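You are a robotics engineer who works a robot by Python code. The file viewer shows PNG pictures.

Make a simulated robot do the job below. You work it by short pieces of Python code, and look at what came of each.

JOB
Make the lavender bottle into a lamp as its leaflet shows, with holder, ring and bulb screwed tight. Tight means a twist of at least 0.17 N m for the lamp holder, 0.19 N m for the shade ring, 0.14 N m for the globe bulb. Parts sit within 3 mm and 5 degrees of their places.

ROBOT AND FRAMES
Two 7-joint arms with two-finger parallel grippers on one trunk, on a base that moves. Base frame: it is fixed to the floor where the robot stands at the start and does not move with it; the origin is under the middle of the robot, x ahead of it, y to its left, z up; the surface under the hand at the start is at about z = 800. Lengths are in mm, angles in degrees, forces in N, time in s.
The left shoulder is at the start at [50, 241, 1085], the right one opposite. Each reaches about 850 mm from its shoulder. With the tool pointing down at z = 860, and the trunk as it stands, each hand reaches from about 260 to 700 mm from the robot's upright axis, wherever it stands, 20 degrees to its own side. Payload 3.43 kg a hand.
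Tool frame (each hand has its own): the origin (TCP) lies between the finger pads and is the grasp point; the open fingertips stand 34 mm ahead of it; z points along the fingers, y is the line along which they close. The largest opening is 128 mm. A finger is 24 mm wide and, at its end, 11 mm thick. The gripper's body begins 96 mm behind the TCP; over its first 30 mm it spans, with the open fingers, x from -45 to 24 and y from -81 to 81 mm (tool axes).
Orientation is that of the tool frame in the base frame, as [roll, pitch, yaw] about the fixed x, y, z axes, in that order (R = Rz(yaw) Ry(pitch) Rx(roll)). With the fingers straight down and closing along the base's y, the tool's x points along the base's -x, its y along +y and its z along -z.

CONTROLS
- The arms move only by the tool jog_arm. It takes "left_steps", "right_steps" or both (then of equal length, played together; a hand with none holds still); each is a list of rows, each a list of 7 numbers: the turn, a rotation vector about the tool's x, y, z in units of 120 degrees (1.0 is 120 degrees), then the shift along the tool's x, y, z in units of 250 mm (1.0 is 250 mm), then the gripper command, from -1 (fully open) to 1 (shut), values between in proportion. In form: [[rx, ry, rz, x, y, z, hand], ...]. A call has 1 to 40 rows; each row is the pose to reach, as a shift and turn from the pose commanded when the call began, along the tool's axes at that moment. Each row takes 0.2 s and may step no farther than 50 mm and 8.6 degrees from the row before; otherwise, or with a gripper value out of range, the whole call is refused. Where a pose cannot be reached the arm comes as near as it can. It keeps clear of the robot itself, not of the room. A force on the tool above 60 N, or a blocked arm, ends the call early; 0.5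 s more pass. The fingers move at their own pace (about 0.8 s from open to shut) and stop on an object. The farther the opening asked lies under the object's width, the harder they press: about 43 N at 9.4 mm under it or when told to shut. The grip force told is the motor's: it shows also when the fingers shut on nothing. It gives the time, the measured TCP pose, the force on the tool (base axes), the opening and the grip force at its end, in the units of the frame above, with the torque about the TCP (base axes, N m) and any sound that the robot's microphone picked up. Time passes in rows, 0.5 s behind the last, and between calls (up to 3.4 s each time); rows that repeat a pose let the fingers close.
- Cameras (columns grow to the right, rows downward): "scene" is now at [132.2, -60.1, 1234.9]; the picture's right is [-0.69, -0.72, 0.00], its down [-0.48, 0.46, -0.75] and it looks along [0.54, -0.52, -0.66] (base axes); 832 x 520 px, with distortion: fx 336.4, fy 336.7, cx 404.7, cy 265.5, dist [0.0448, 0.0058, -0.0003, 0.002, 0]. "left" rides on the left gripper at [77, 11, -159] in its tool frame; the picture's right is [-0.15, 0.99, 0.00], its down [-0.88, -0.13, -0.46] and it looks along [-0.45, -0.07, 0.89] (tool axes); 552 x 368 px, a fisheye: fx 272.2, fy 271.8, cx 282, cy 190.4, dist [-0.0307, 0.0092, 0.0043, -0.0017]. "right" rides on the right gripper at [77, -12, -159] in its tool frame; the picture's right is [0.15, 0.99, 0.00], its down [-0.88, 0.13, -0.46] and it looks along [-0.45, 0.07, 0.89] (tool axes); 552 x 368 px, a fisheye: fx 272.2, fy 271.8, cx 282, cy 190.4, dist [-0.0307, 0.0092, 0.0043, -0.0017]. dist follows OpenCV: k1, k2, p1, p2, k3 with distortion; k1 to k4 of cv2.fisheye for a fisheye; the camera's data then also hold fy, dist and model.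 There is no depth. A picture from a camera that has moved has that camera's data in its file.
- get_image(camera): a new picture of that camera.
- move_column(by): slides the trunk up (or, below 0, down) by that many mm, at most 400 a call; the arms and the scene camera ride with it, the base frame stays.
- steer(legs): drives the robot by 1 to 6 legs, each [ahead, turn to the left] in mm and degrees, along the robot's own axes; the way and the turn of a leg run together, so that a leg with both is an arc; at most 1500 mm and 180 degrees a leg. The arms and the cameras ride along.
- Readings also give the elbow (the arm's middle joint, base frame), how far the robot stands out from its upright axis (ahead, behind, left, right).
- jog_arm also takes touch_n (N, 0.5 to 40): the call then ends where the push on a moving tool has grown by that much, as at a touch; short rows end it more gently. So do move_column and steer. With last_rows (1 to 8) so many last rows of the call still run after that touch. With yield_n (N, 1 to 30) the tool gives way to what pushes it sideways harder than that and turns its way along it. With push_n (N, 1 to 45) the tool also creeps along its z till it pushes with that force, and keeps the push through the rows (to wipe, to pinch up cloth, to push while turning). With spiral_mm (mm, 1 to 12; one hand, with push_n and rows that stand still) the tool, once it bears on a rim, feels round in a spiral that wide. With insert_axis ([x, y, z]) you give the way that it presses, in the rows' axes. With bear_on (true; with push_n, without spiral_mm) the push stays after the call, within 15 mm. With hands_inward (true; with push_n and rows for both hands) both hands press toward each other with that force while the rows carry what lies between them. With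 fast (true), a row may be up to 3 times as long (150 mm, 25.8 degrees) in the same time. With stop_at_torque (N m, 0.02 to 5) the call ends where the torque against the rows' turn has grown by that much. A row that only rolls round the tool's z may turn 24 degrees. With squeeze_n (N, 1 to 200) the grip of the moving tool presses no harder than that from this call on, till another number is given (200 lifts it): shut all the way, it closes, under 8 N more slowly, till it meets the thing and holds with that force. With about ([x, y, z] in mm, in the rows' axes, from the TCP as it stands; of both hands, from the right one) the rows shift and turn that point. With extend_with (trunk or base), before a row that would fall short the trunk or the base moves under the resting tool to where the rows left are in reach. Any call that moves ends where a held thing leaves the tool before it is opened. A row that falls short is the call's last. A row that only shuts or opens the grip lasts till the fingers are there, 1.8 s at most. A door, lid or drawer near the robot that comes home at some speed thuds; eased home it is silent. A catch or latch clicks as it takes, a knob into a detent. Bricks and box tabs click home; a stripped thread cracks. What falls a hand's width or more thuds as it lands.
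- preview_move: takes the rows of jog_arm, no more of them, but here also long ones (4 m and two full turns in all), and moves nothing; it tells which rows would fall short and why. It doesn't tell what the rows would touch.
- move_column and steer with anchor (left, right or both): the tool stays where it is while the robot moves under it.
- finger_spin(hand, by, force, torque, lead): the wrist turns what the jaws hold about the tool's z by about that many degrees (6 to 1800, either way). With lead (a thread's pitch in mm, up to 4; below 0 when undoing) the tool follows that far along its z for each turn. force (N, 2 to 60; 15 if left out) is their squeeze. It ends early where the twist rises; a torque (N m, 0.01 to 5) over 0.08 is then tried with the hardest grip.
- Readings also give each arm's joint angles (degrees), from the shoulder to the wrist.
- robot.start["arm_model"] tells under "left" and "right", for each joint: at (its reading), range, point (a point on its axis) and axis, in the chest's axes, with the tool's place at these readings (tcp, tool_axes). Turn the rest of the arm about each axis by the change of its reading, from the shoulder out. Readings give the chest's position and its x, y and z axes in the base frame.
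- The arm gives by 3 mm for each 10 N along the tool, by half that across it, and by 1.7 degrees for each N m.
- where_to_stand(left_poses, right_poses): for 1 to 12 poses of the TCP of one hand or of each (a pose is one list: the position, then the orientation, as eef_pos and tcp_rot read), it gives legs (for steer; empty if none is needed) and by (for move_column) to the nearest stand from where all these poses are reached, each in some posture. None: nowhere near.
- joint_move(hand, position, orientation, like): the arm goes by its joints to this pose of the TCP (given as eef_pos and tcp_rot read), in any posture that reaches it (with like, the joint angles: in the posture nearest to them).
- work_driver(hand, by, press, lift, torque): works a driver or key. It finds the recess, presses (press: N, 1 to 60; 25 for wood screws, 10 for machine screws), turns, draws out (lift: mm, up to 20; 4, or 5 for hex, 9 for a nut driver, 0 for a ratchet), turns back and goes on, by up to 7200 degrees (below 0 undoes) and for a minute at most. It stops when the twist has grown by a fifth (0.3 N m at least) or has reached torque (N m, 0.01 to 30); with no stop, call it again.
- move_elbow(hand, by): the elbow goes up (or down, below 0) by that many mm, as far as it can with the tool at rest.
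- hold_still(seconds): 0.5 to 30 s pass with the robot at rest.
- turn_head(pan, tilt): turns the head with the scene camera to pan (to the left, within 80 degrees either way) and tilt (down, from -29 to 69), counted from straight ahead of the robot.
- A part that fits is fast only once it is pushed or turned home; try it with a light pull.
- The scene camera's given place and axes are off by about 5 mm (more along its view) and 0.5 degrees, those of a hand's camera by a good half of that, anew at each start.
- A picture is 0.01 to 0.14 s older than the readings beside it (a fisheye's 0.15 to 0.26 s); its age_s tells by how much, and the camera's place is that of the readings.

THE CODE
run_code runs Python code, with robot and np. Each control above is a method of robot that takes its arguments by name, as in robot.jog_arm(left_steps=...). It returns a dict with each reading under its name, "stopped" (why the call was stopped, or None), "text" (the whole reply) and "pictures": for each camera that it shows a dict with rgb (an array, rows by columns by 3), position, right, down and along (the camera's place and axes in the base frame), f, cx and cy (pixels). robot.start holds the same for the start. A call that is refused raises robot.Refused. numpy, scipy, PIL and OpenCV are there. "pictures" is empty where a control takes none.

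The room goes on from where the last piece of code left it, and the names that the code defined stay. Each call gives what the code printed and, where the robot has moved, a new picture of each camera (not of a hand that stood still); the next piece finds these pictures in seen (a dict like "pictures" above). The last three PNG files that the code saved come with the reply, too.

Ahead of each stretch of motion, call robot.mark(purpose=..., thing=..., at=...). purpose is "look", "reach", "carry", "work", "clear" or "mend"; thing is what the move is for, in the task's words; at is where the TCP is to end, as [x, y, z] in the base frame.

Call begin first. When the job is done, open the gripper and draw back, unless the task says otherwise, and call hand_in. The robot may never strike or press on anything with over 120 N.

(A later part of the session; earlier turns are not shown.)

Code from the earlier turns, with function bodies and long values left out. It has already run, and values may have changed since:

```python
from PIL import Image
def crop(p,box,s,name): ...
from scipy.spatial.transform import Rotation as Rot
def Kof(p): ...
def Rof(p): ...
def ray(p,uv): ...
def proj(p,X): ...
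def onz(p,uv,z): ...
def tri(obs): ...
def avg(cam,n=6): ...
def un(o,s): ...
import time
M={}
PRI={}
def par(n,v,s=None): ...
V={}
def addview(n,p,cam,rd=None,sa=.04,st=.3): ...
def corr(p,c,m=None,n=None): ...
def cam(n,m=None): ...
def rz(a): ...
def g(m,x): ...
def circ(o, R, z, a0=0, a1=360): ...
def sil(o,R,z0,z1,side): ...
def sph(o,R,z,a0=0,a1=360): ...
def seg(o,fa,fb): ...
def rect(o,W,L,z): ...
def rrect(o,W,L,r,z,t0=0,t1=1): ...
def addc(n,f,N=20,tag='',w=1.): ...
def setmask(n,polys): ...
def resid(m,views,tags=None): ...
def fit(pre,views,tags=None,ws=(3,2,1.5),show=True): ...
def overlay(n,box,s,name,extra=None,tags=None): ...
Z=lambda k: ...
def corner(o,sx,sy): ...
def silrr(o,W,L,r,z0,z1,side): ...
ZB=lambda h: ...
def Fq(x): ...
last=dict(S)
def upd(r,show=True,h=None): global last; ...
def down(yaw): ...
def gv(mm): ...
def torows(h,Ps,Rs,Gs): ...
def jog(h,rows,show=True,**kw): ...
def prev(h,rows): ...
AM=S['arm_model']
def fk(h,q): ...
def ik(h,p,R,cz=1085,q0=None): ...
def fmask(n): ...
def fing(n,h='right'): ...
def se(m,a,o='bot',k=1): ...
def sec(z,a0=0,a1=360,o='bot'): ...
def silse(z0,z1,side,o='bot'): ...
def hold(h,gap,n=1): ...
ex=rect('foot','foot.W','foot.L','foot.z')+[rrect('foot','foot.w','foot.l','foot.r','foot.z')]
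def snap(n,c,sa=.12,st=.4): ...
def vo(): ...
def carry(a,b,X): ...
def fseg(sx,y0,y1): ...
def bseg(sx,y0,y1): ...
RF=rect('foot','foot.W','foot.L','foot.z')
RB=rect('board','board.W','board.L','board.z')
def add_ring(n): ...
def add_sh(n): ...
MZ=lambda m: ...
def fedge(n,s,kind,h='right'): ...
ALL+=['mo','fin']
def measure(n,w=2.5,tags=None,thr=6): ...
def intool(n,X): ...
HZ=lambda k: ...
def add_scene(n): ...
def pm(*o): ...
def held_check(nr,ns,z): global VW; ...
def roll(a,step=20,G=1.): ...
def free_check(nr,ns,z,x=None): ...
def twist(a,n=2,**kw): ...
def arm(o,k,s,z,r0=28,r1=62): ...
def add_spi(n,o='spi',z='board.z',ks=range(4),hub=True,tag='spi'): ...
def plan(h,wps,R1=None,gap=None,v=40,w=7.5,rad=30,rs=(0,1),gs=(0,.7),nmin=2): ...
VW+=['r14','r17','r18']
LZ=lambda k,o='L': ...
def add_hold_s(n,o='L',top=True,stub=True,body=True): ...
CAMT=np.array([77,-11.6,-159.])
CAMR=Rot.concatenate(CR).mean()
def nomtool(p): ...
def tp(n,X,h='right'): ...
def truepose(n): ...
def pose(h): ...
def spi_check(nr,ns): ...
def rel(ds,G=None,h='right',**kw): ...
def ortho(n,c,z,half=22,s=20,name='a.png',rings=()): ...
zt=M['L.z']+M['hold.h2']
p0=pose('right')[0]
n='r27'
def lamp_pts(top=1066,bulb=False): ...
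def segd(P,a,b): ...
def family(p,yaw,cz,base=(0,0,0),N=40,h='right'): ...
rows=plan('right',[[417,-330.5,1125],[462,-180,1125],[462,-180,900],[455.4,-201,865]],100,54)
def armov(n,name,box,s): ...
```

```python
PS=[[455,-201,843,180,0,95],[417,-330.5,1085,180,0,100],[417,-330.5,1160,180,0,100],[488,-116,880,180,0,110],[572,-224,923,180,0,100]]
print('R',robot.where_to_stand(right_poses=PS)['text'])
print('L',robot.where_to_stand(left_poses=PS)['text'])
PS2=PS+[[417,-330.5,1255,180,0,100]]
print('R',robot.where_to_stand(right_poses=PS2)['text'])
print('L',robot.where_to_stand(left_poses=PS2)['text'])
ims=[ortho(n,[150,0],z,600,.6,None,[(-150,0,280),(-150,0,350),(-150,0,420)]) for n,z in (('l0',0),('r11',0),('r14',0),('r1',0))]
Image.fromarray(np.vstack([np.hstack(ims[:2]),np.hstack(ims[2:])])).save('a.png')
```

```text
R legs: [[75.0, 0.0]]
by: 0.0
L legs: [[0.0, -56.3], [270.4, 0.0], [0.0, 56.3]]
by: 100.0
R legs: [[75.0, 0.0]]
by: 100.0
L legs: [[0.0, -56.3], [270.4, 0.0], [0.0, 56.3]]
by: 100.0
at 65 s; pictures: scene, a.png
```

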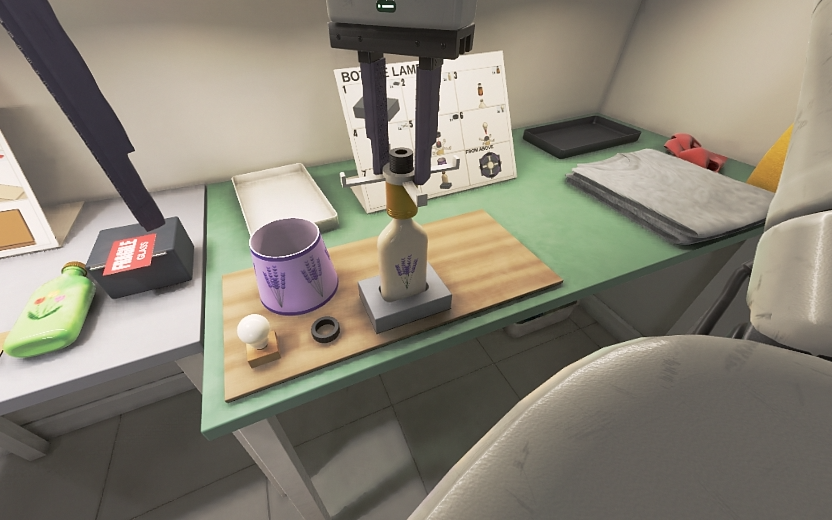

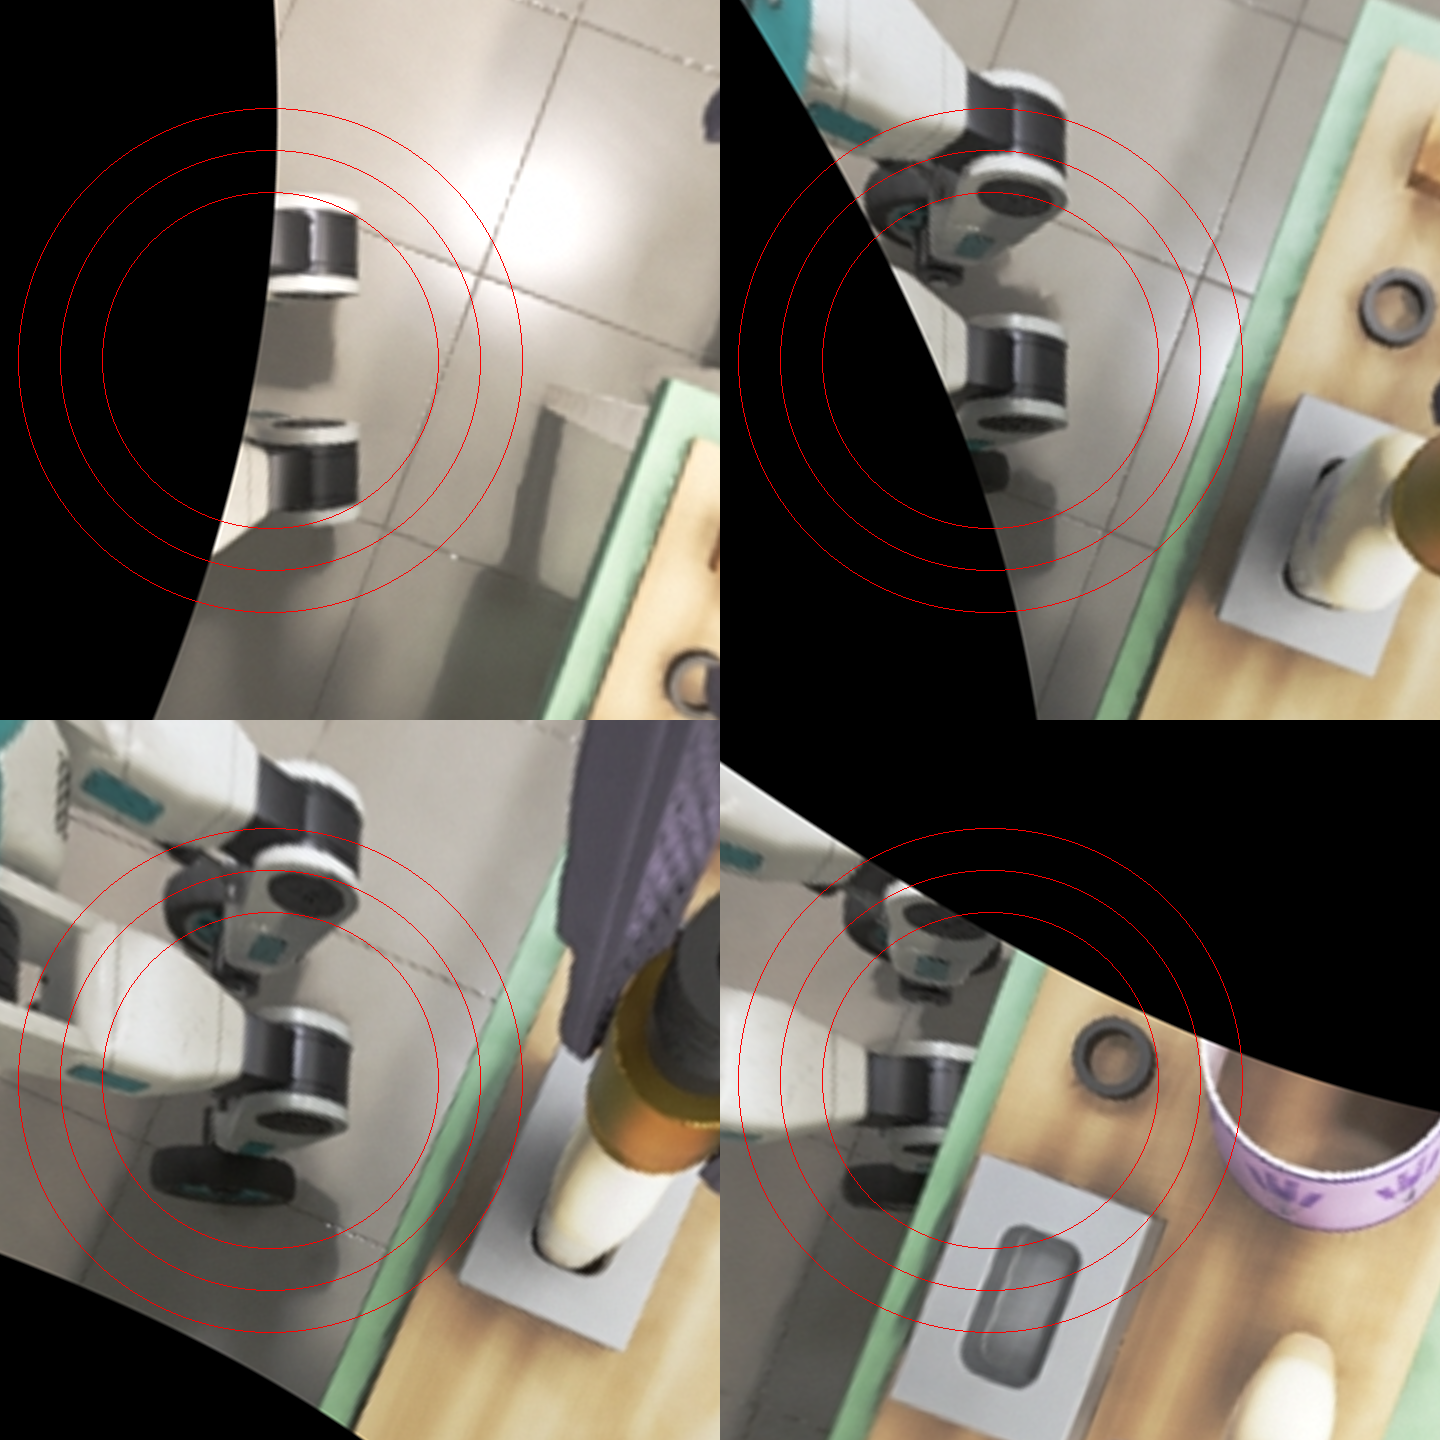

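```python
def chain(h,base,cz,seq,q0=None):
    B=rz(base[2]);q=q0
    for nm,p,yaw in seq:
        pb=B.T@(np.array(p,float)-[base[0],base[1],0]);q,e,_=ik(h,pb,down(yaw-base[2]),cz,q)
        pts=(fk(h,q)[2]+[0,0,cz])@B.T+[base[0],base[1],0]
        print('  ',nm,q,e,pts[3].round(),round(segd(lamp_pts(),pts[3],pts[5])))
seq=[('hi',[460,-180,1130],90),('ring',[455,-201,843],90),('lamp',[417,-330.5,1120],150),('lamp',[417,-330.5,1080],150),('bulb',[488,-116,880],110),('lampb',[417,-330.5,1165],150),('shade',[572,-224,923],100),('top',[417,-330.5,1255],100)]
def arc(d,a):
    t=np.radians(a);return (d*np.sin(t)/t,d*(1-np.cos(t))/t,a)
for base in [arc(150,-35),arc(130,-45),arc(160,-45),arc(120,-55)]:
    for cz in (1150,1200):
        print(np.round(base),cz);chain('left',base,cz,seq)
print('right E');chain('right',(60,200,0),1170,seq)
```

```text
[141. -44. -35.] 1150
   hi [ 108.   24.  -68.  106.  116. -112.   36.] 0.0 [ 607.   57. 1247.] 325
   ring [ 80.  25. -93. 116.  78. -87.  37.] 0.0 [ 618.   54. 1099.] 71
   lamp [ 110.   -3.  -76.   75.  107. -107.   88.] 0.0 [ 536.  -70. 1260.] 265
   lamp [ 106.   -2.  -78.   80.  105. -103.   90.] 0.0 [ 545.  -70. 1239.] 236
   bulb [ 88.  43. -95. 130.  84. -86.  52.] 0.0 [ 630.  148. 1140.] 166
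   lampb [ 118.   -4.  -78.   68.  114. -108.   84.] 0.0 [ 518.  -64. 1298.] 305
   shade [ 94.  29. -94.  98.  93. -88.  24.] 0.0 [ 626.   73. 1168.] 167
   top [ 135.  -11.  -89.   46.  129. -113.   20.] 0.0 [ 449.  -62. 1363.] 369
[141. -44. -35.] 1200
   hi [ 104.   26.  -73.  112.  112. -106.   36.] 0.0 [ 615.   63. 1275.] 325
   ring [ 76.  24. -99. 112.  73. -82.  36.] 0.0 [ 613.   51. 1127.] 67
   lamp [ 105.   -2.  -79.   81.  104. -103.   90.] 0.0 [ 546.  -71. 1284.] 274
   lamp [102.  -1. -82.  84. 101. -99.  92.] 0.0 [ 553.  -70. 1267.] 244
   bulb [  86.   42. -104.  128.   77.  -79.   53.] 0.0 [ 629.  144. 1178.] 166
   lampb [ 114.   -2.  -82.   76.  112. -102.   87.] 0.0 [ 533.  -62. 1328.] 319
   shade [  92.   28. -100.   98.   91.  -81.   24.] 0.0 [ 625.   67. 1206.] 165
   top [ 124.   -7.  -79.   60.  117. -111.   30.] 0.0 [ 493.  -66. 1374.] 376
[117. -48. -45.] 1150
   hi [ 109.   38.  -68.  113.  119. -113.   39.] 0.0 [ 617.   42. 1240.] 322
   ring [ 79.  40. -92. 123.  77. -87.  39.] 0.0 [ 627.   43. 1102.] 67
   lamp [ 111.   12.  -78.   86.  110. -107.   93.] 0.0 [ 557.  -83. 1264.] 268
   lamp [ 107.   14.  -80.   90.  107. -103.   95.] 0.0 [ 568.  -80. 1243.] 240
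   bulb [ 89.  60. -97. 136.  84. -85.  52.] 0.0 [ 627.  148. 1145.] 164
   lampb [ 119.   11.  -82.   79.  117. -107.   89.] 0.0 [ 541.  -75. 1302.] 306
   shade [ 97.  45. -97. 106.  94. -87.  25.] 0.0 [ 632.   68. 1176.] 167
   top [ 133.    5.  -90.   61.  128. -113.   29.] 0.0 [ 489.  -69. 1362.] 366
[117. -48. -45.] 1200
   hi [ 105.   41.  -72.  119.  114. -108.   39.] 0.0 [ 624.   53. 1270.] 329
   ring [ 74.  39. -97. 120.  71. -82.  38.] 0.0 [ 622.   42. 1128.] 67
   lamp [ 105.   14.  -80.   91.  105. -103.   95.] 0.0 [ 570.  -82. 1282.] 276
   lamp [101.  15. -82.  95. 102. -99.  96.] 0.0 [ 577.  -81. 1261.] 242
   bulb [  84.   59. -103.  134.   75.  -79.   52.] 0.0 [ 627.  144. 1177.] 165
   lampb [ 115.   13.  -84.   86.  114. -102.   92.] 0.0 [ 554.  -74. 1331.] 324
   shade [  94.   45. -102.  106.   90.  -80.   26.] 0.0 [ 633.   67. 1212.] 170
   top [ 124.    9.  -83.   72.  120. -110.   36.] 0.0 [ 524.  -73. 1375.] 378
[144. -60. -45.] 1150
   hi [ 108.   36.  -65.  117.  122. -113.   46.] 0.0 [ 642.   20. 1239.] 318
   ring [ 77.  39. -92. 128.  76. -88.  45.] 0.0 [ 651.   28. 1092.] 69
   lamp [ 111.   11.  -76.   90.  111. -107.   99.] 0.0 [ 580.  -98. 1265.] 270
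   lamp [ 107.   13.  -79.   94.  108. -103.  100.] 0.0 [ 592.  -95. 1243.] 239
   bulb [ 88.  59. -97. 142.  83. -85.  58.] 0.0 [ 655.  131. 1141.] 165
   lampb [ 120.   11.  -81.   83.  119. -106.   94.] 0.0 [ 566.  -84. 1307.] 311
   shade [ 97.  46. -97. 112.  94. -86.  31.] 0.0 [ 659.   62. 1176.] 167
   top [ 133.    5.  -86.   66.  128. -113.   35.] 0.0 [ 515.  -79. 1363.] 365
[144. -60. -45.] 1200
   hi [ 105.   39.  -70.  124.  117. -107.   45.] 0.0 [ 649.   32. 1272.] 326
   ring [ 74.  38. -98. 124.  69. -82.  44.] 0.0 [ 648.   26. 1127.] 67
   lamp [ 106.   13.  -79.   95.  107. -102.  101.] 0.0 [ 593.  -96. 1288.] 281
   lamp [102.  14. -82.  99. 103. -99. 102.] 0.0 [ 600.  -96. 1266.] 244
   bulb [  85.   58. -106.  139.   73.  -79.   58.] 0.0 [ 655.  127. 1179.] 166
   lampb [ 116.   13.  -84.   90.  116. -101.   97.] 0.0 [ 580.  -83. 1336.] 325
   shade [  95.   45. -104.  112.   89.  -79.   31.] 0.0 [ 660.   56. 1215.] 165
   top [ 126.    9.  -82.   76.  123. -109.   41.] 0.0 [ 546.  -80. 1384.] 387
[102. -53. -55.] 1150
   hi [ 115.   54.  -72.  120.  124. -113.   41.] 0.0 [ 626.   37. 1239.] 322
   ring [ 81.  57. -97. 132.  77. -83.  42.] 0.0 [ 638.   37. 1119.] 69
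   lamp [ 115.   28.  -84.   96.  115. -105.   98.] 0.0 [ 580.  -92. 1271.] 272
   lamp [ 112.   29.  -86.  101.  112. -101.   99.] 0.0 [ 586.  -93. 1256.] 242
   bulb [  93.   78. -103.  142.   84.  -84.   49.] 4.8 [ 622.  147. 1150.] 159
   lampb [ 124.   26.  -89.   90.  122. -105.   94.] 0.0 [ 562.  -83. 1311.] 311
   shade [ 104.   63. -105.  115.   95.  -85.   26.] 0.0 [ 636.   71. 1183.] 169
   top [ 135.   20.  -93.   73.  129. -113.   35.] 0.0 [ 521.  -79. 1360.] 364
[102. -53. -55.] 1200
   hi [ 107.   57.  -72.  127.  118. -109.   42.] 0.0 [ 633.   44. 1260.] 325
   ring [ 73.  55. -98. 129.  69. -79.  41.] 0.0 [ 633.   32. 1141.] 69
   lamp [ 107.   29.  -82.  102.  109. -102.  100.] 0.0 [ 591.  -99. 1285.] 276
   lamp [104.  31. -85. 105. 105. -98. 101.] 0.0 [ 599.  -93. 1268.] 246
   bulb [  85.   77. -107.  141.   72.  -78.   51.] 0.0 [ 623.  143. 1186.] 164
   lampb [ 118.   28.  -88.   97.  117. -101.   97.] 0.0 [ 577.  -87. 1333.] 322
   shade [  98.   62. -107.  114.   89.  -79.   27.] 0.0 [ 638.   64. 1217.] 170
   top [ 128.   24.  -88.   83.  124. -109.   41.] 0.0 [ 548.  -82. 1380.] 383
right E
   hi [-23. 120.  39. 100. -60.  97. -62.] 0.0 [ 189. -303. 1317.] 292
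   ring [-54. 114.  27. 108. -85.  59. -58.] 0.0 [ 229. -321. 1235.] 68
   lamp [ -13.  101.   37.   90.  -79.  113. -143.] 0.0 [ 142. -343. 1236.] 257
   lamp [ -14.   96.   35.   94.  -82.  110. -142.] 0.0 [ 136. -348. 1209.] 226
   bulb [-59. 126.  40. 108. -80.  62. -66.] 0.0 [ 283. -284. 1256.] 149
   lampb [  -8.  109.   31.   84.  -72.  113. -146.] 0.0 [ 142. -331. 1277.] 294
   shade [-57. 131.  33.  79. -61.  66. -87.] 0.0 [ 297. -268. 1271.] 150
   top [  -6.  128.   20.   67.  -57.  113. -107.] 0.0 [ 149. -281. 1363.] 369
at 65 s; pictures: none, as the robot has not moved
```

```python
robot.mark(purpose='clear',thing='shade carrier',at=[416,-330,1187])
r=jog('right',hold('right',70))
r=upd(robot.move_column(by=115))
snap('r28','right',.2);snap('s28','scene');snap('l28','left',.2)
overlay('s28',(320,130,490,400),4,'b.png',ex)
```

```text
right eef_pos=[414.7, -329.5, 1070.0] tcp_rot=[179.8, -0.1, 109.3] wrist_force=[0.3, -0.6, -0.1] moment=[0.01, 0.01, 0.03] finger_gap=69.5 gripper_force=0.1 joint angles=[-27.0, 128.5, 46.1, 96.2, -54.8, 97.1, -77.0]
  t 66.1 stopped None chest [0.2, 0.1, 1082.7] {'left_mean force': [-0.28, -0.1, -0.01], 'right_mean force': [0.1, 0.02, 0.29], "right joints allow a turn about the tool's z of": [260.0, -100.0]}
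right eef_pos=[414.3, -330.7, 1185.5] tcp_rot=[179.9, -0.1, 109.3] wrist_force=[-0.1, -0.4, 0.4] moment=[-0.02, 0.06, -0.01] finger_gap=69.5 gripper_force=0.0 joint angles=[-27.0, 128.6, 45.7, 96.2, -54.7, 96.9, -77.1]
left eef_pos=[372.7, -7.7, 1259.3] tcp_rot=[180.0, 0.1, -179.9] wrist_force=[0.1, -0.5, 0.3] moment=[0.0, 0.02, -0.01] finger_gap=128.0 gripper_force=0.1 joint angles=[123.3, 6.8, -76.6, 76.3, 120.5, -112.3, 79.7]
  t 68.1 stopped None chest [-1.1, -0.1, 1198.2] {}
at 68 s; pictures: scene, right, left, b.png
```

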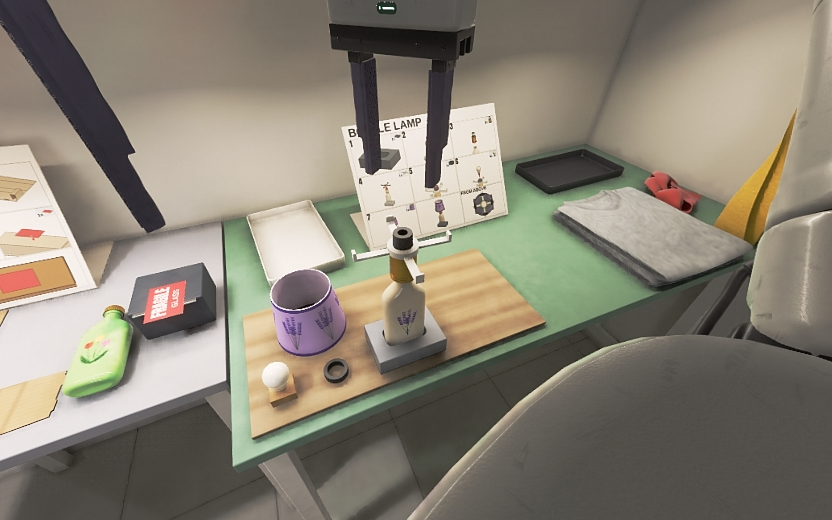

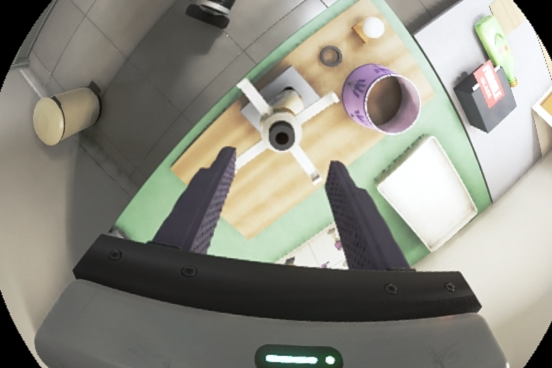

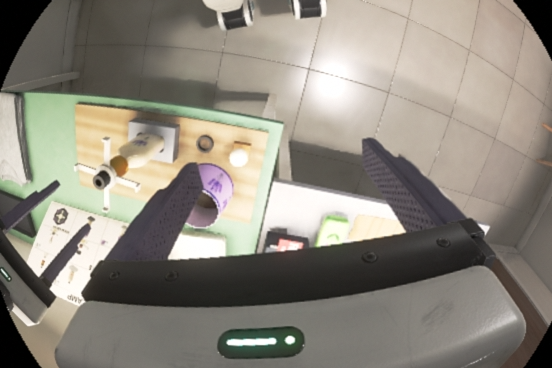

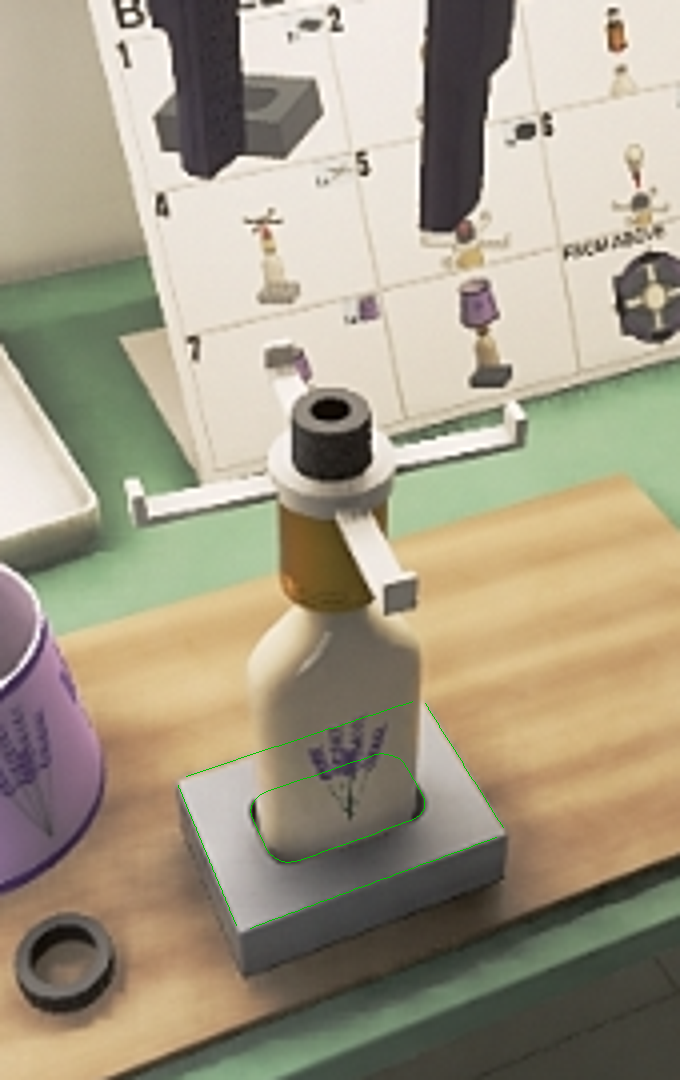

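```python
robot.mark(purpose='reach',thing='shade ring',at=[455.4,-201,843])
r=upd(robot.steer(legs=[[135,-42]]));print(r['text'])
r=upd(robot.turn_head(pan=4,tilt=48),False)
snap('s29','scene',.3,2);snap('l29','left',.3,2)
exb=RB+[circ('ring','ring.Ro',Z('ring.h')),sph('bulb','bulb.R','bulb.z'),circ('L','hold.R2',LZ('hold.h2')),circ('sh','sh.Rt',Z('sh.h'))]
overlay('s29',(200,100,640,520),3,'b.png',ex+exb);overlay('l29',(100,0,470,280),4,'a.png',ex+exb)
```

```text
right eef_pos=[198.9, -572.3, 1187.0] tcp_rot=[179.8, -0.1, 66.4] wrist_force=[-0.2, -0.1, 0.0] moment=[-0.01, -0.01, 0.01] finger_gap=69.5 gripper_force=0.1 joint angles=[-26.8, 128.5, 45.7, 96.4, -54.7, 96.9, -77.1]
left eef_pos=[389.0, -306.4, 1259.6] tcp_rot=[-179.9, 0.0, 137.1] wrist_force=[0.8, 0.3, -0.5] moment=[-0.03, 0.01, 0.01] finger_gap=128.0 gripper_force=0.1 joint angles=[123.4, 6.8, -76.5, 76.4, 120.5, -112.3, 79.8]
  t 70.6 stopped None chest [121.1, -46.6, 1197.3] {}
clock: 70.6
left_eef_pos: [389.0, -306.4, 1259.6]
left_tcp_rot: [-179.9, 0.0, 137.1]
left_wrist_force: [0.8, 0.3, -0.5]
left_moment: [-0.03, 0.01, 0.01]
left_finger_gap: 128.0
left_gripper_force: 0.1
left_joint angles: [123.4, 6.8, -76.5, 76.4, 120.5, -112.3, 79.8]
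left_elbow: [520.6, -65.6, 1373.0]
right_eef_pos: [198.9, -572.3, 1187.0]
right_tcp_rot: [179.8, -0.1, 66.4]
right_wrist_force: [-0.2, -0.1, 0.0]
right_moment: [-0.01, -0.01, 0.01]
right_finger_gap: 69.5
right_gripper_force: 0.1
right_joint angles: [-26.8, 128.5, 45.7, 96.4, -54.7, 96.9, -77.1]
right_elbow: [-90.7, -498.6, 1370.6]
trunk travel left (down, up): [-369.0, 32.0]
robot x, y, heading: [121.0, -48.1, -42.8]
stands out: [483.0, 280.0, 324.0, 548.0]
chest position: [121.1, -46.6, 1197.3]
chest axes: [[0.7322, -0.6811, 0.0001], [0.6811, 0.7322, -0.0003], [0.0001, 0.0003, 1.0]]
head pan, tilt: [-44.0, 41.7]
at 72 s; pictures: scene, right, left, b.png, a.png
```

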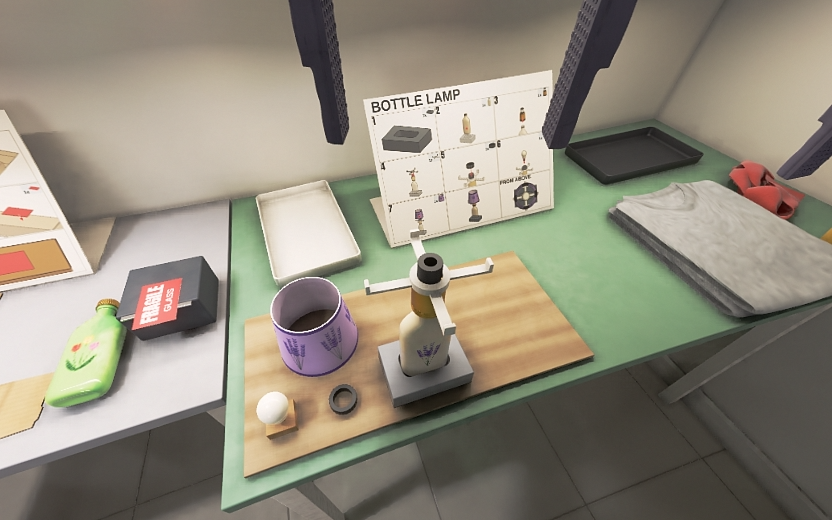

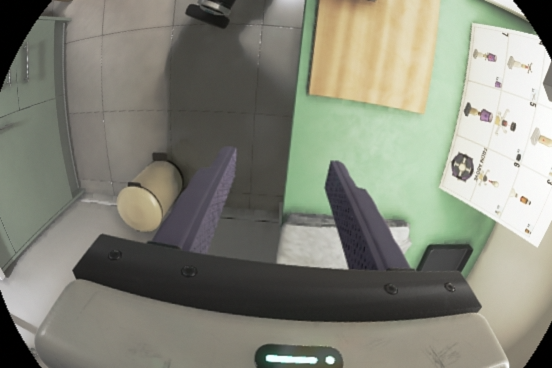

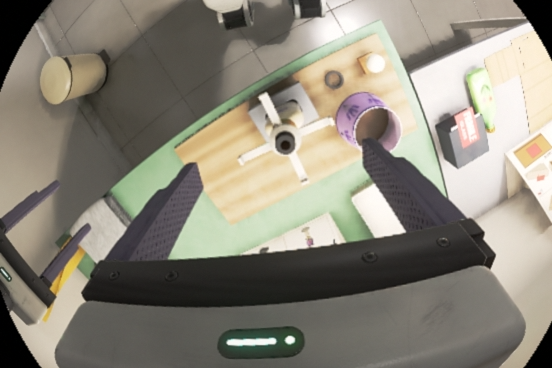

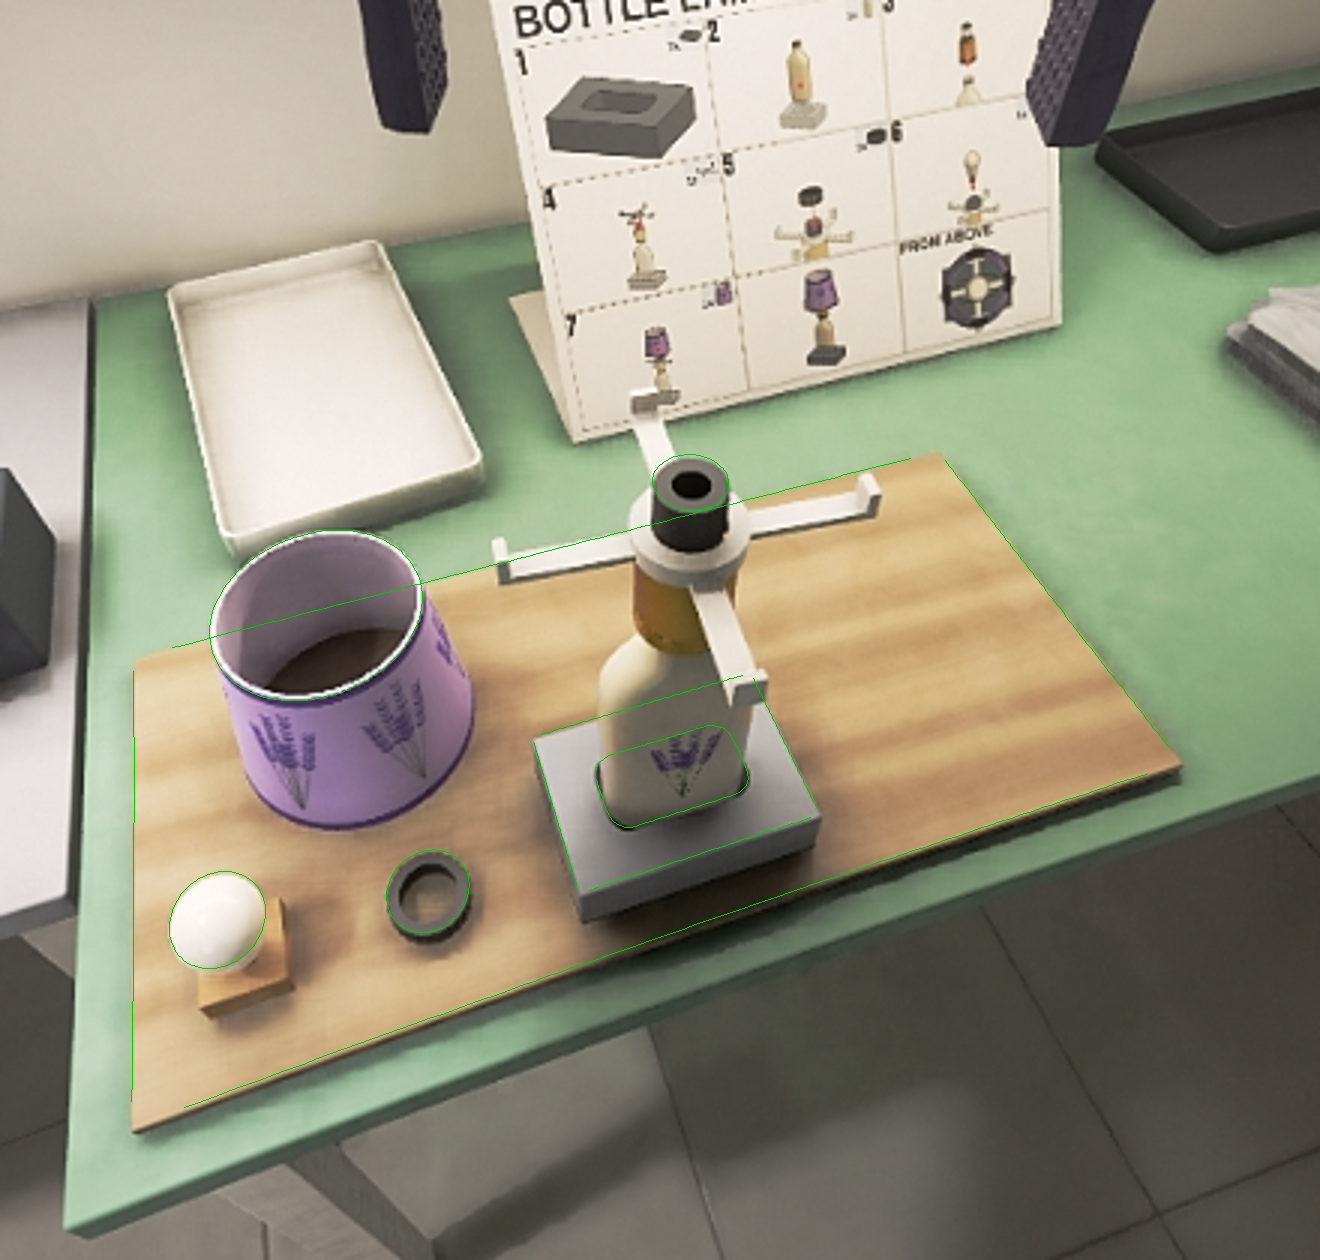

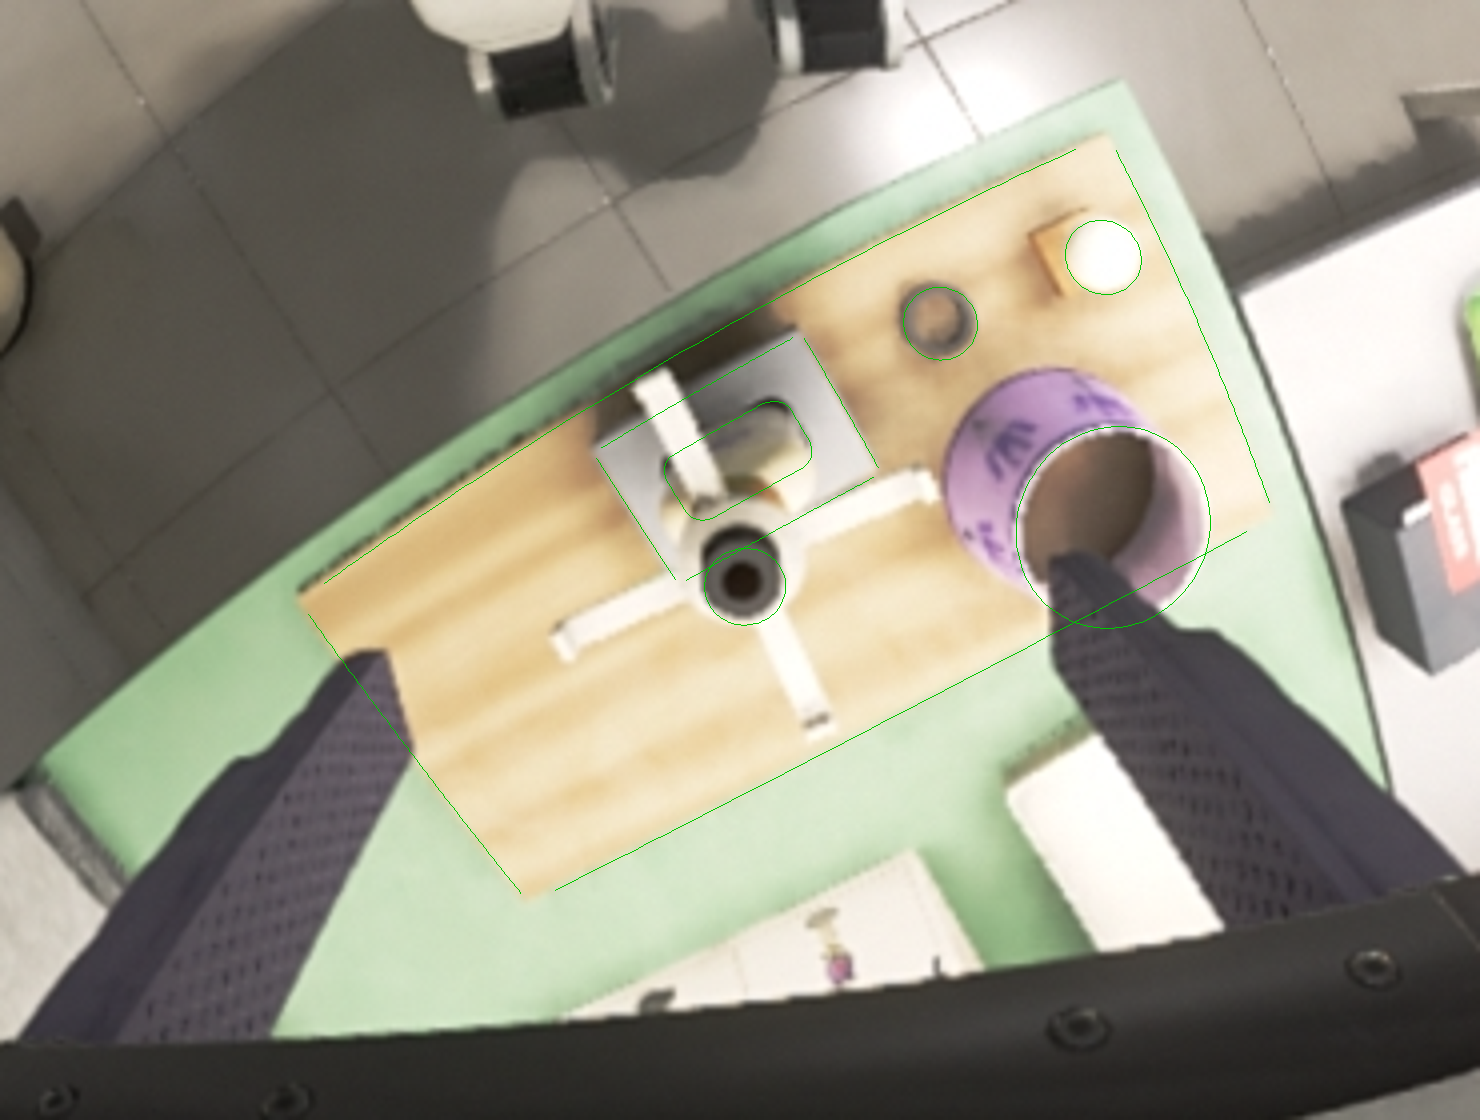

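```python
CT2=[];CR2=[]
for n,v in V.items():
    if v['cam']=='left':
        rd=v['rd'];R=Rot.from_euler('xyz',rd['left_tcp_rot'],degrees=True);CT2.append(R.inv().apply(v['p']['position']-rd['left_eef_pos']));CR2.append(R.inv()*Rot.from_matrix(Rof(v['p'])))
print(CT2)
HT={'right':CAMT,'left':np.array([77,11.4,-159.])};HR={'right':CAMR,'left':Rot.concatenate(CR2).mean()}
def nomtool(p,h):
    R=Rot.from_matrix(Rof(p))*HR[h].inv();return p['position']-R.apply(HT[h]),R
def tp(n,X,h='right'):
    if V[n]['cam']==h: p,R=nomtool(V[n]['p'],h);return p+R.apply(X)
    rd=V[n]['rd']; return np.array(rd[h+'_eef_pos'])+Rot.from_euler('xyz',rd[h+'_tcp_rot'],degrees=True).apply(X)
def truepose(n):
    v=V[n];A=corr(v['p'],v['cam']);B=cam(n);D=Rof(B)@Rof(A).T;p,R=nomtool(v['p'],v['cam'])
    return B['position']+D@(p-A['position']),Rot.from_matrix(D)*R
def pose(h): return nomtool(robot.get_image(camera=h)['pictures'][h],h)
par('sp.x',417);par('sp.y',-330.5);par('sp.z',1034);par('sp.a',63.5)
def add_bulb(n): addc(n,sph('bulb','bulb.R','bulb.z',-110,110),20,'bulb')
def add_top(n,o='L'): addc(n,circ(o,'hold.r',LZ('hold.h2',o)),14,'L');addc(n,circ(o,'hold.R2',LZ('hold.h2',o),100,260),10,'L')
for n in ['s28','s29']:
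    add_scene(n);add_ring(n);add_sh(n);add_bulb(n);add_top(n);add_spi(n,'sp','sp.z',[0,1,2],False,'sp')
for n in ['r28','l29']:
    addc(n,[RB[0],RB[2],bseg(-1,80,280),bseg(-1,-280,-130),bseg(1,-280,50)],16,'board');addc(n,[RF[2],RF[3]],12,'foot');add_ring(n);add_sh(n);add_bulb(n);add_top(n);add_spi(n,'sp','sp.z',range(4),False,'sp')
n='l28';addc(n,[RB[0],RB[2],RB[3]],20,'board');addc(n,[RF[2],RF[3]],12,'foot');add_ring(n);add_bulb(n);add_top(n);add_spi(n,'sp','sp.z',range(4),False,'sp')
def fedge2(n,s,kind,h='left',o='lf'):
    f0=fedge(n,s,kind,h)
    return lambda m,cp,t:f0({**m,**{'fin.'+k:m[o+'.'+k] for k in('c','dy','dx','z')}},cp,t)
par('lf.c',0,.3);par('lf.dy',1,2);par('lf.dx',12.5,.4);par('lf.z',34,.4)
for n in ['l29']: addc(n,[fedge2(n,s,'in') for s in (1,-1)],8,'fin');addc(n,[fedge2(n,s,'tip') for s in (1,-1)],3,'fin')
for i in range(3): PRI[f'l29.t{i}']=(0,.7);PRI[f'l29.r{i}']=(0,.2)
new=['s28','s29','r28','l28','l29']
fit(new+['sp'],new,ws=(4,2.5))
VW+=new+['s18'];ALL+=['L','sp','lf']
t0=time.time();fit(ALL+VW,VW,ws=(2.5,1.5),show=False);print(time.time()-t0)
pm('left','lf','L','sp','ring','bulb','sh','board','spi','hold')
for v in new: print(v,np.array([M[f'{v}.{k}{i}'] for k in 'rt' for i in range(3)]))
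overlay('l29',(140,0,440,240),5,'a.png',fing('l29','left'));overlay('s29',(350,210,510,350),8,'b.png')
rows=plan('left',[[461,-182,1150],[461,-182,900],[455.4,-201,880],[455.4,-201,868]],95,56,rad=60,rs=(0,.4),gs=(0,.5))
prev('left',rows)
```

```text
[array([  76.32,   12.4 , -160.23]), array([  77.1 ,   11.64, -160.03]), array([  77.88,   12.85, -159.94])]
cost 84.0 n 1231 | sp.x=417.04±0.27, sp.y=-330.24±0.30, sp.z=1033.94±0.49, sp.a=63.87±0.15
203.24134993553162
{'left.r0': 0.05, 'left.t0': 1.3, 'left.r1': 0.23, 'left.t1': 2.51, 'left.r2': -0.1, 'left.t2': 1.18, 'board.x': 477.55, 'board.y': -353.95, 'board.a': -20.77, 'board.W': 259.28, 'board.L': 560.54, 'board.z': 804.94, 'hold.x': 323.21, 'hold.y': -552.22, 'hold.R1': 20.29, 'hold.h1': 51.18, 'hold.R2': 13.79, 'hold.h2': 81.0, 'hold.r': 7.0, 'spi.x': 475.01, 'spi.y': -535.27, 'spi.Ro': 23.26, 'spi.Ri': 14.21, 'spi.h': 10.8, 'ring.x': 455.34, 'ring.y': -201.05, 'ring.Ro': 20.79, 'ring.Ri': 14.78, 'ring.h': 12.79, 'bulb.x': 487.82, 'bulb.y': -116.44, 'bulb.z': 859.03, 'bulb.R': 20.21, 'sh.x': 571.85, 'sh.y': -223.82, 'sh.Rb': 66.64, 'sh.Rt': 52.89, 'sh.h': 109.18, 'spi.a': 24.13, 'spi.w': 12.26, 'spi.t': 4.55, 'L.x': 416.75, 'L.y': -330.24, 'L.z': 984.69, 'sp.x': 416.96, 'sp.y': -330.21, 'sp.z': 1033.85, 'sp.a': 63.85, 'lf.c': 0.09, 'lf.dy': 0.43, 'lf.dx': 12.22, 'lf.z': 33.93}
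s28 [ 0.03 -0.01  0.02  0.07 -0.19 -0.14]
s29 [-0.02 -0.03  0.01 -0.03 -1.06  0.6 ]
r28 [-0.05  0.03 -0.02 -0.26 -0.09 -0.08]
l28 [-0.1   0.09 -0.02  0.06  0.04 -0.12]
l29 [-0.13  0.12  0.01  0.51  0.68  0.52]
16 rows: every row is in reach
at 72 s; pictures: scene, a.png, b.png
```

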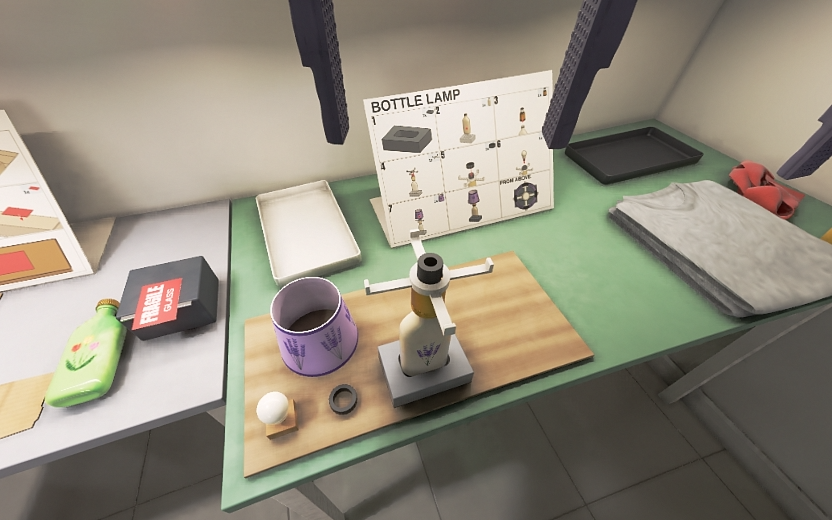

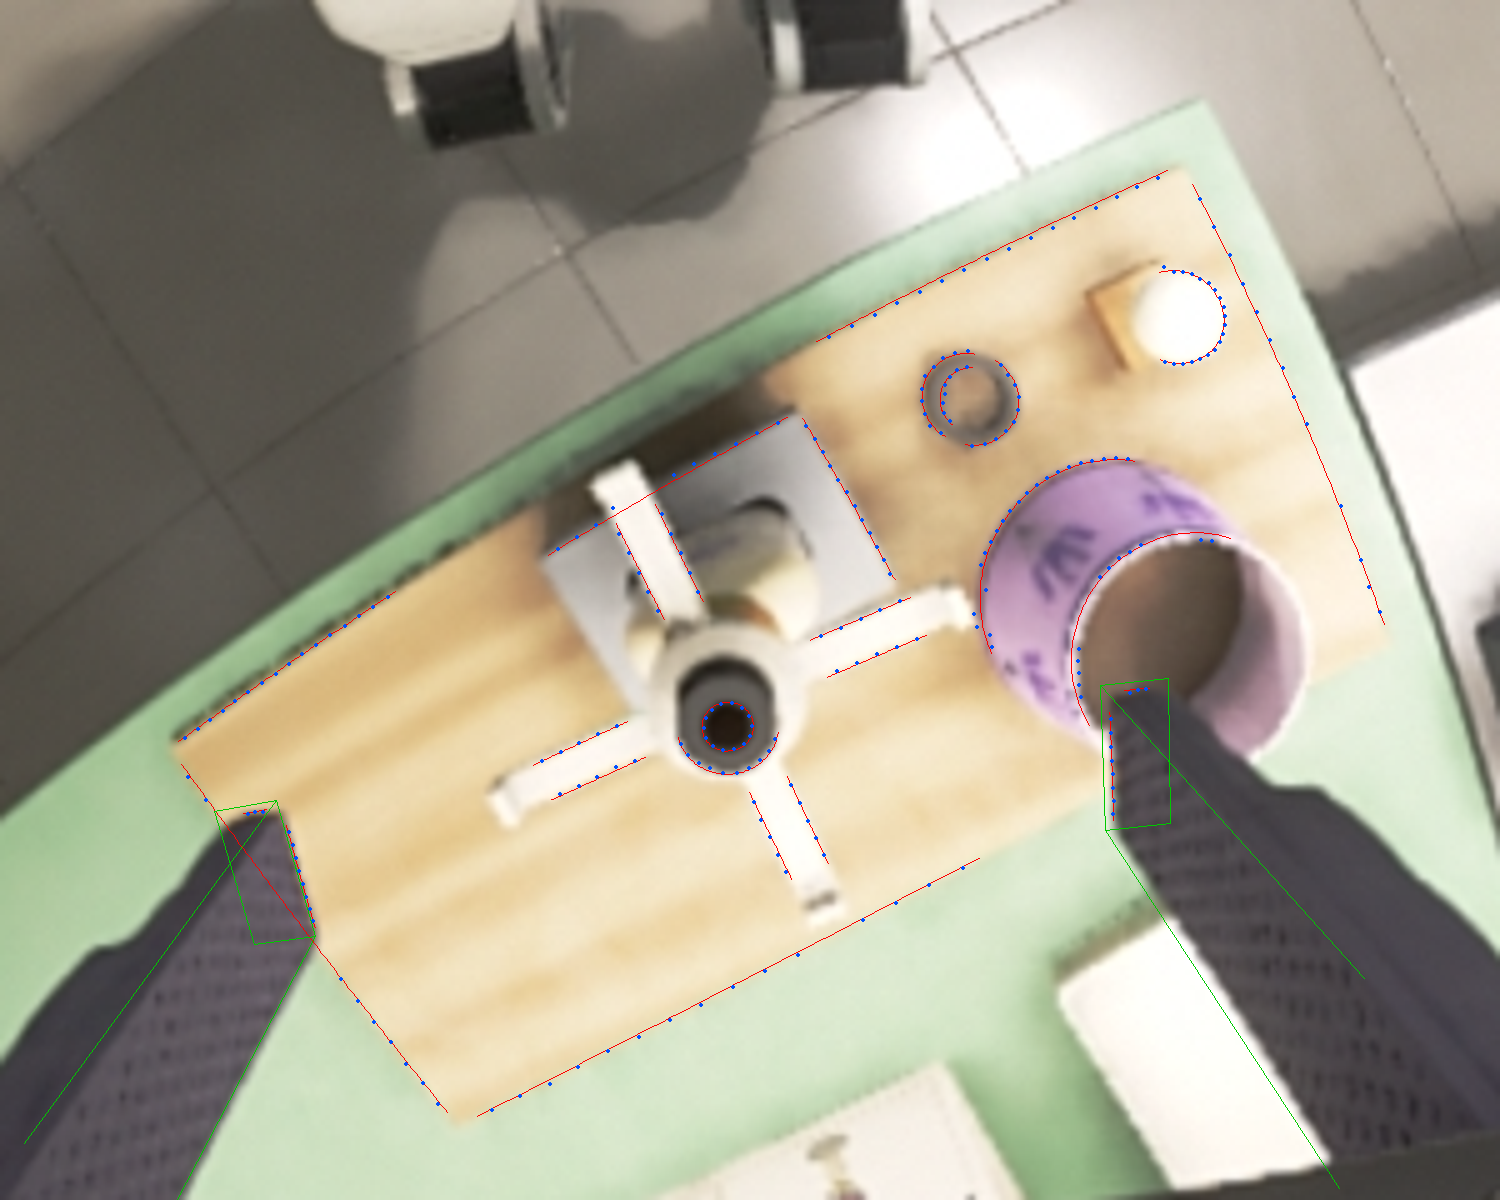

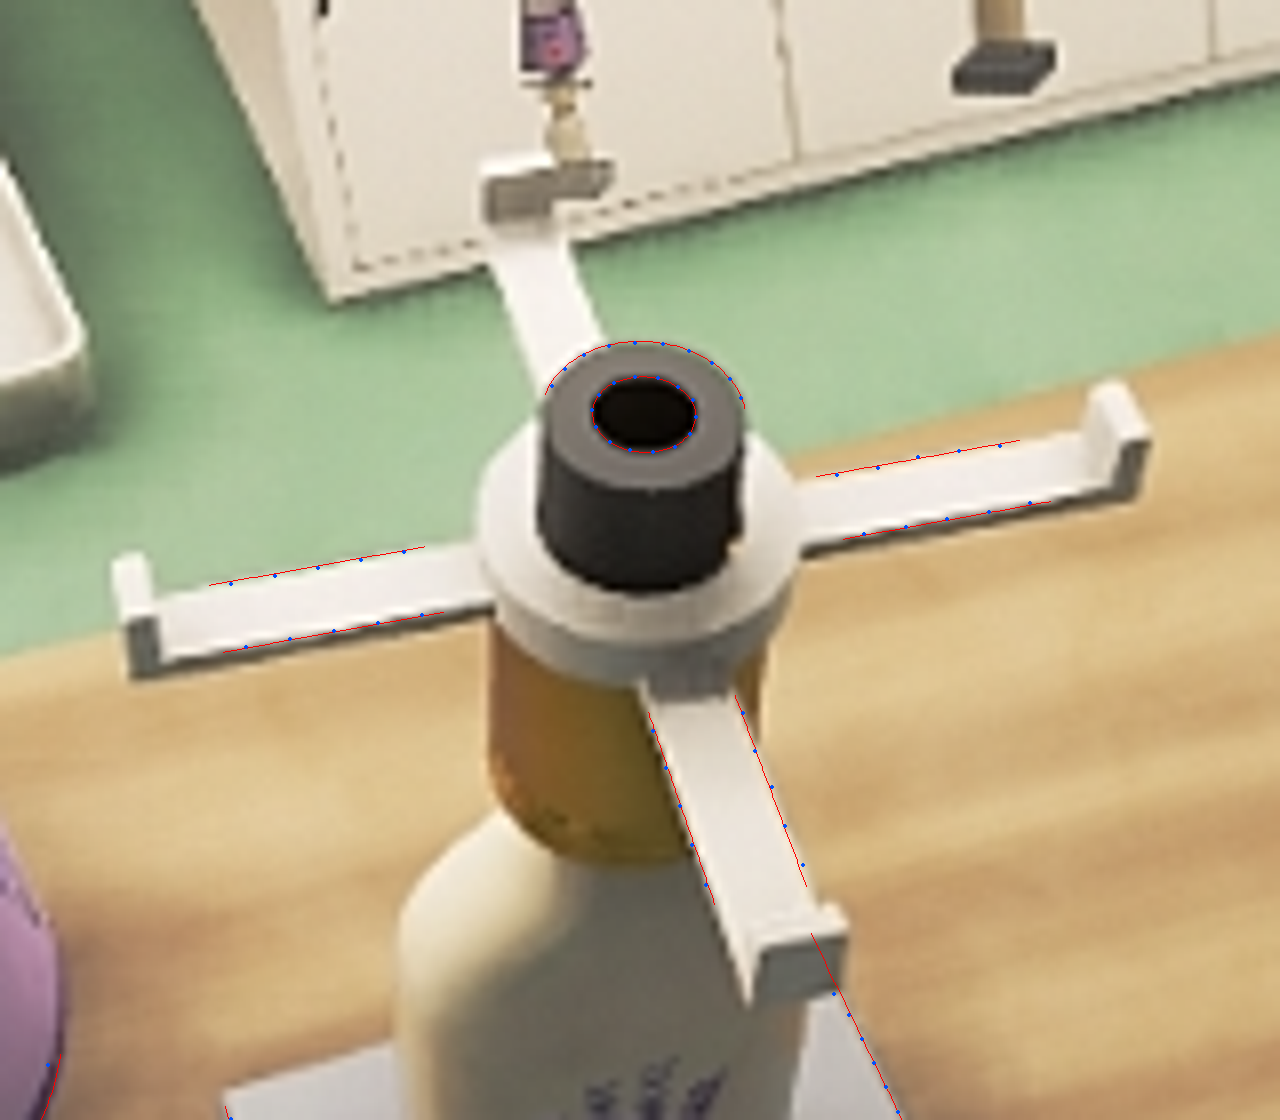

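```python
r=jog('left',rows);print(last['left_elbow'])
n='l30';snap(n,'left',.2,.7);snap('s30','scene')
overlay(n,(100,0,470,280),4,'a.png',ex+exb+fing(n,'left'));overlay('s30',(220,130,520,440),4,'b.png',fing('s30','left'))
```

```text
left eef_pos=[456.1, -199.7, 869.5] tcp_rot=[179.9, -0.1, 95.1] wrist_force=[0.0, 0.4, -0.2] moment=[0.0, -0.03, 0.01] finger_gap=55.9 gripper_force=0.1 joint angles=[85.7, 36.1, -103.9, 120.8, 78.4, -77.9, 44.4]
  t 75.7 stopped None chest [119.6, -47.1, 1194.8] {"left joints allow a turn about the tool's z of": [210.0, -130.0]}
[628.4, 37.6, 1167.2]
at 76 s; pictures: scene, left, a.png, b.png
```

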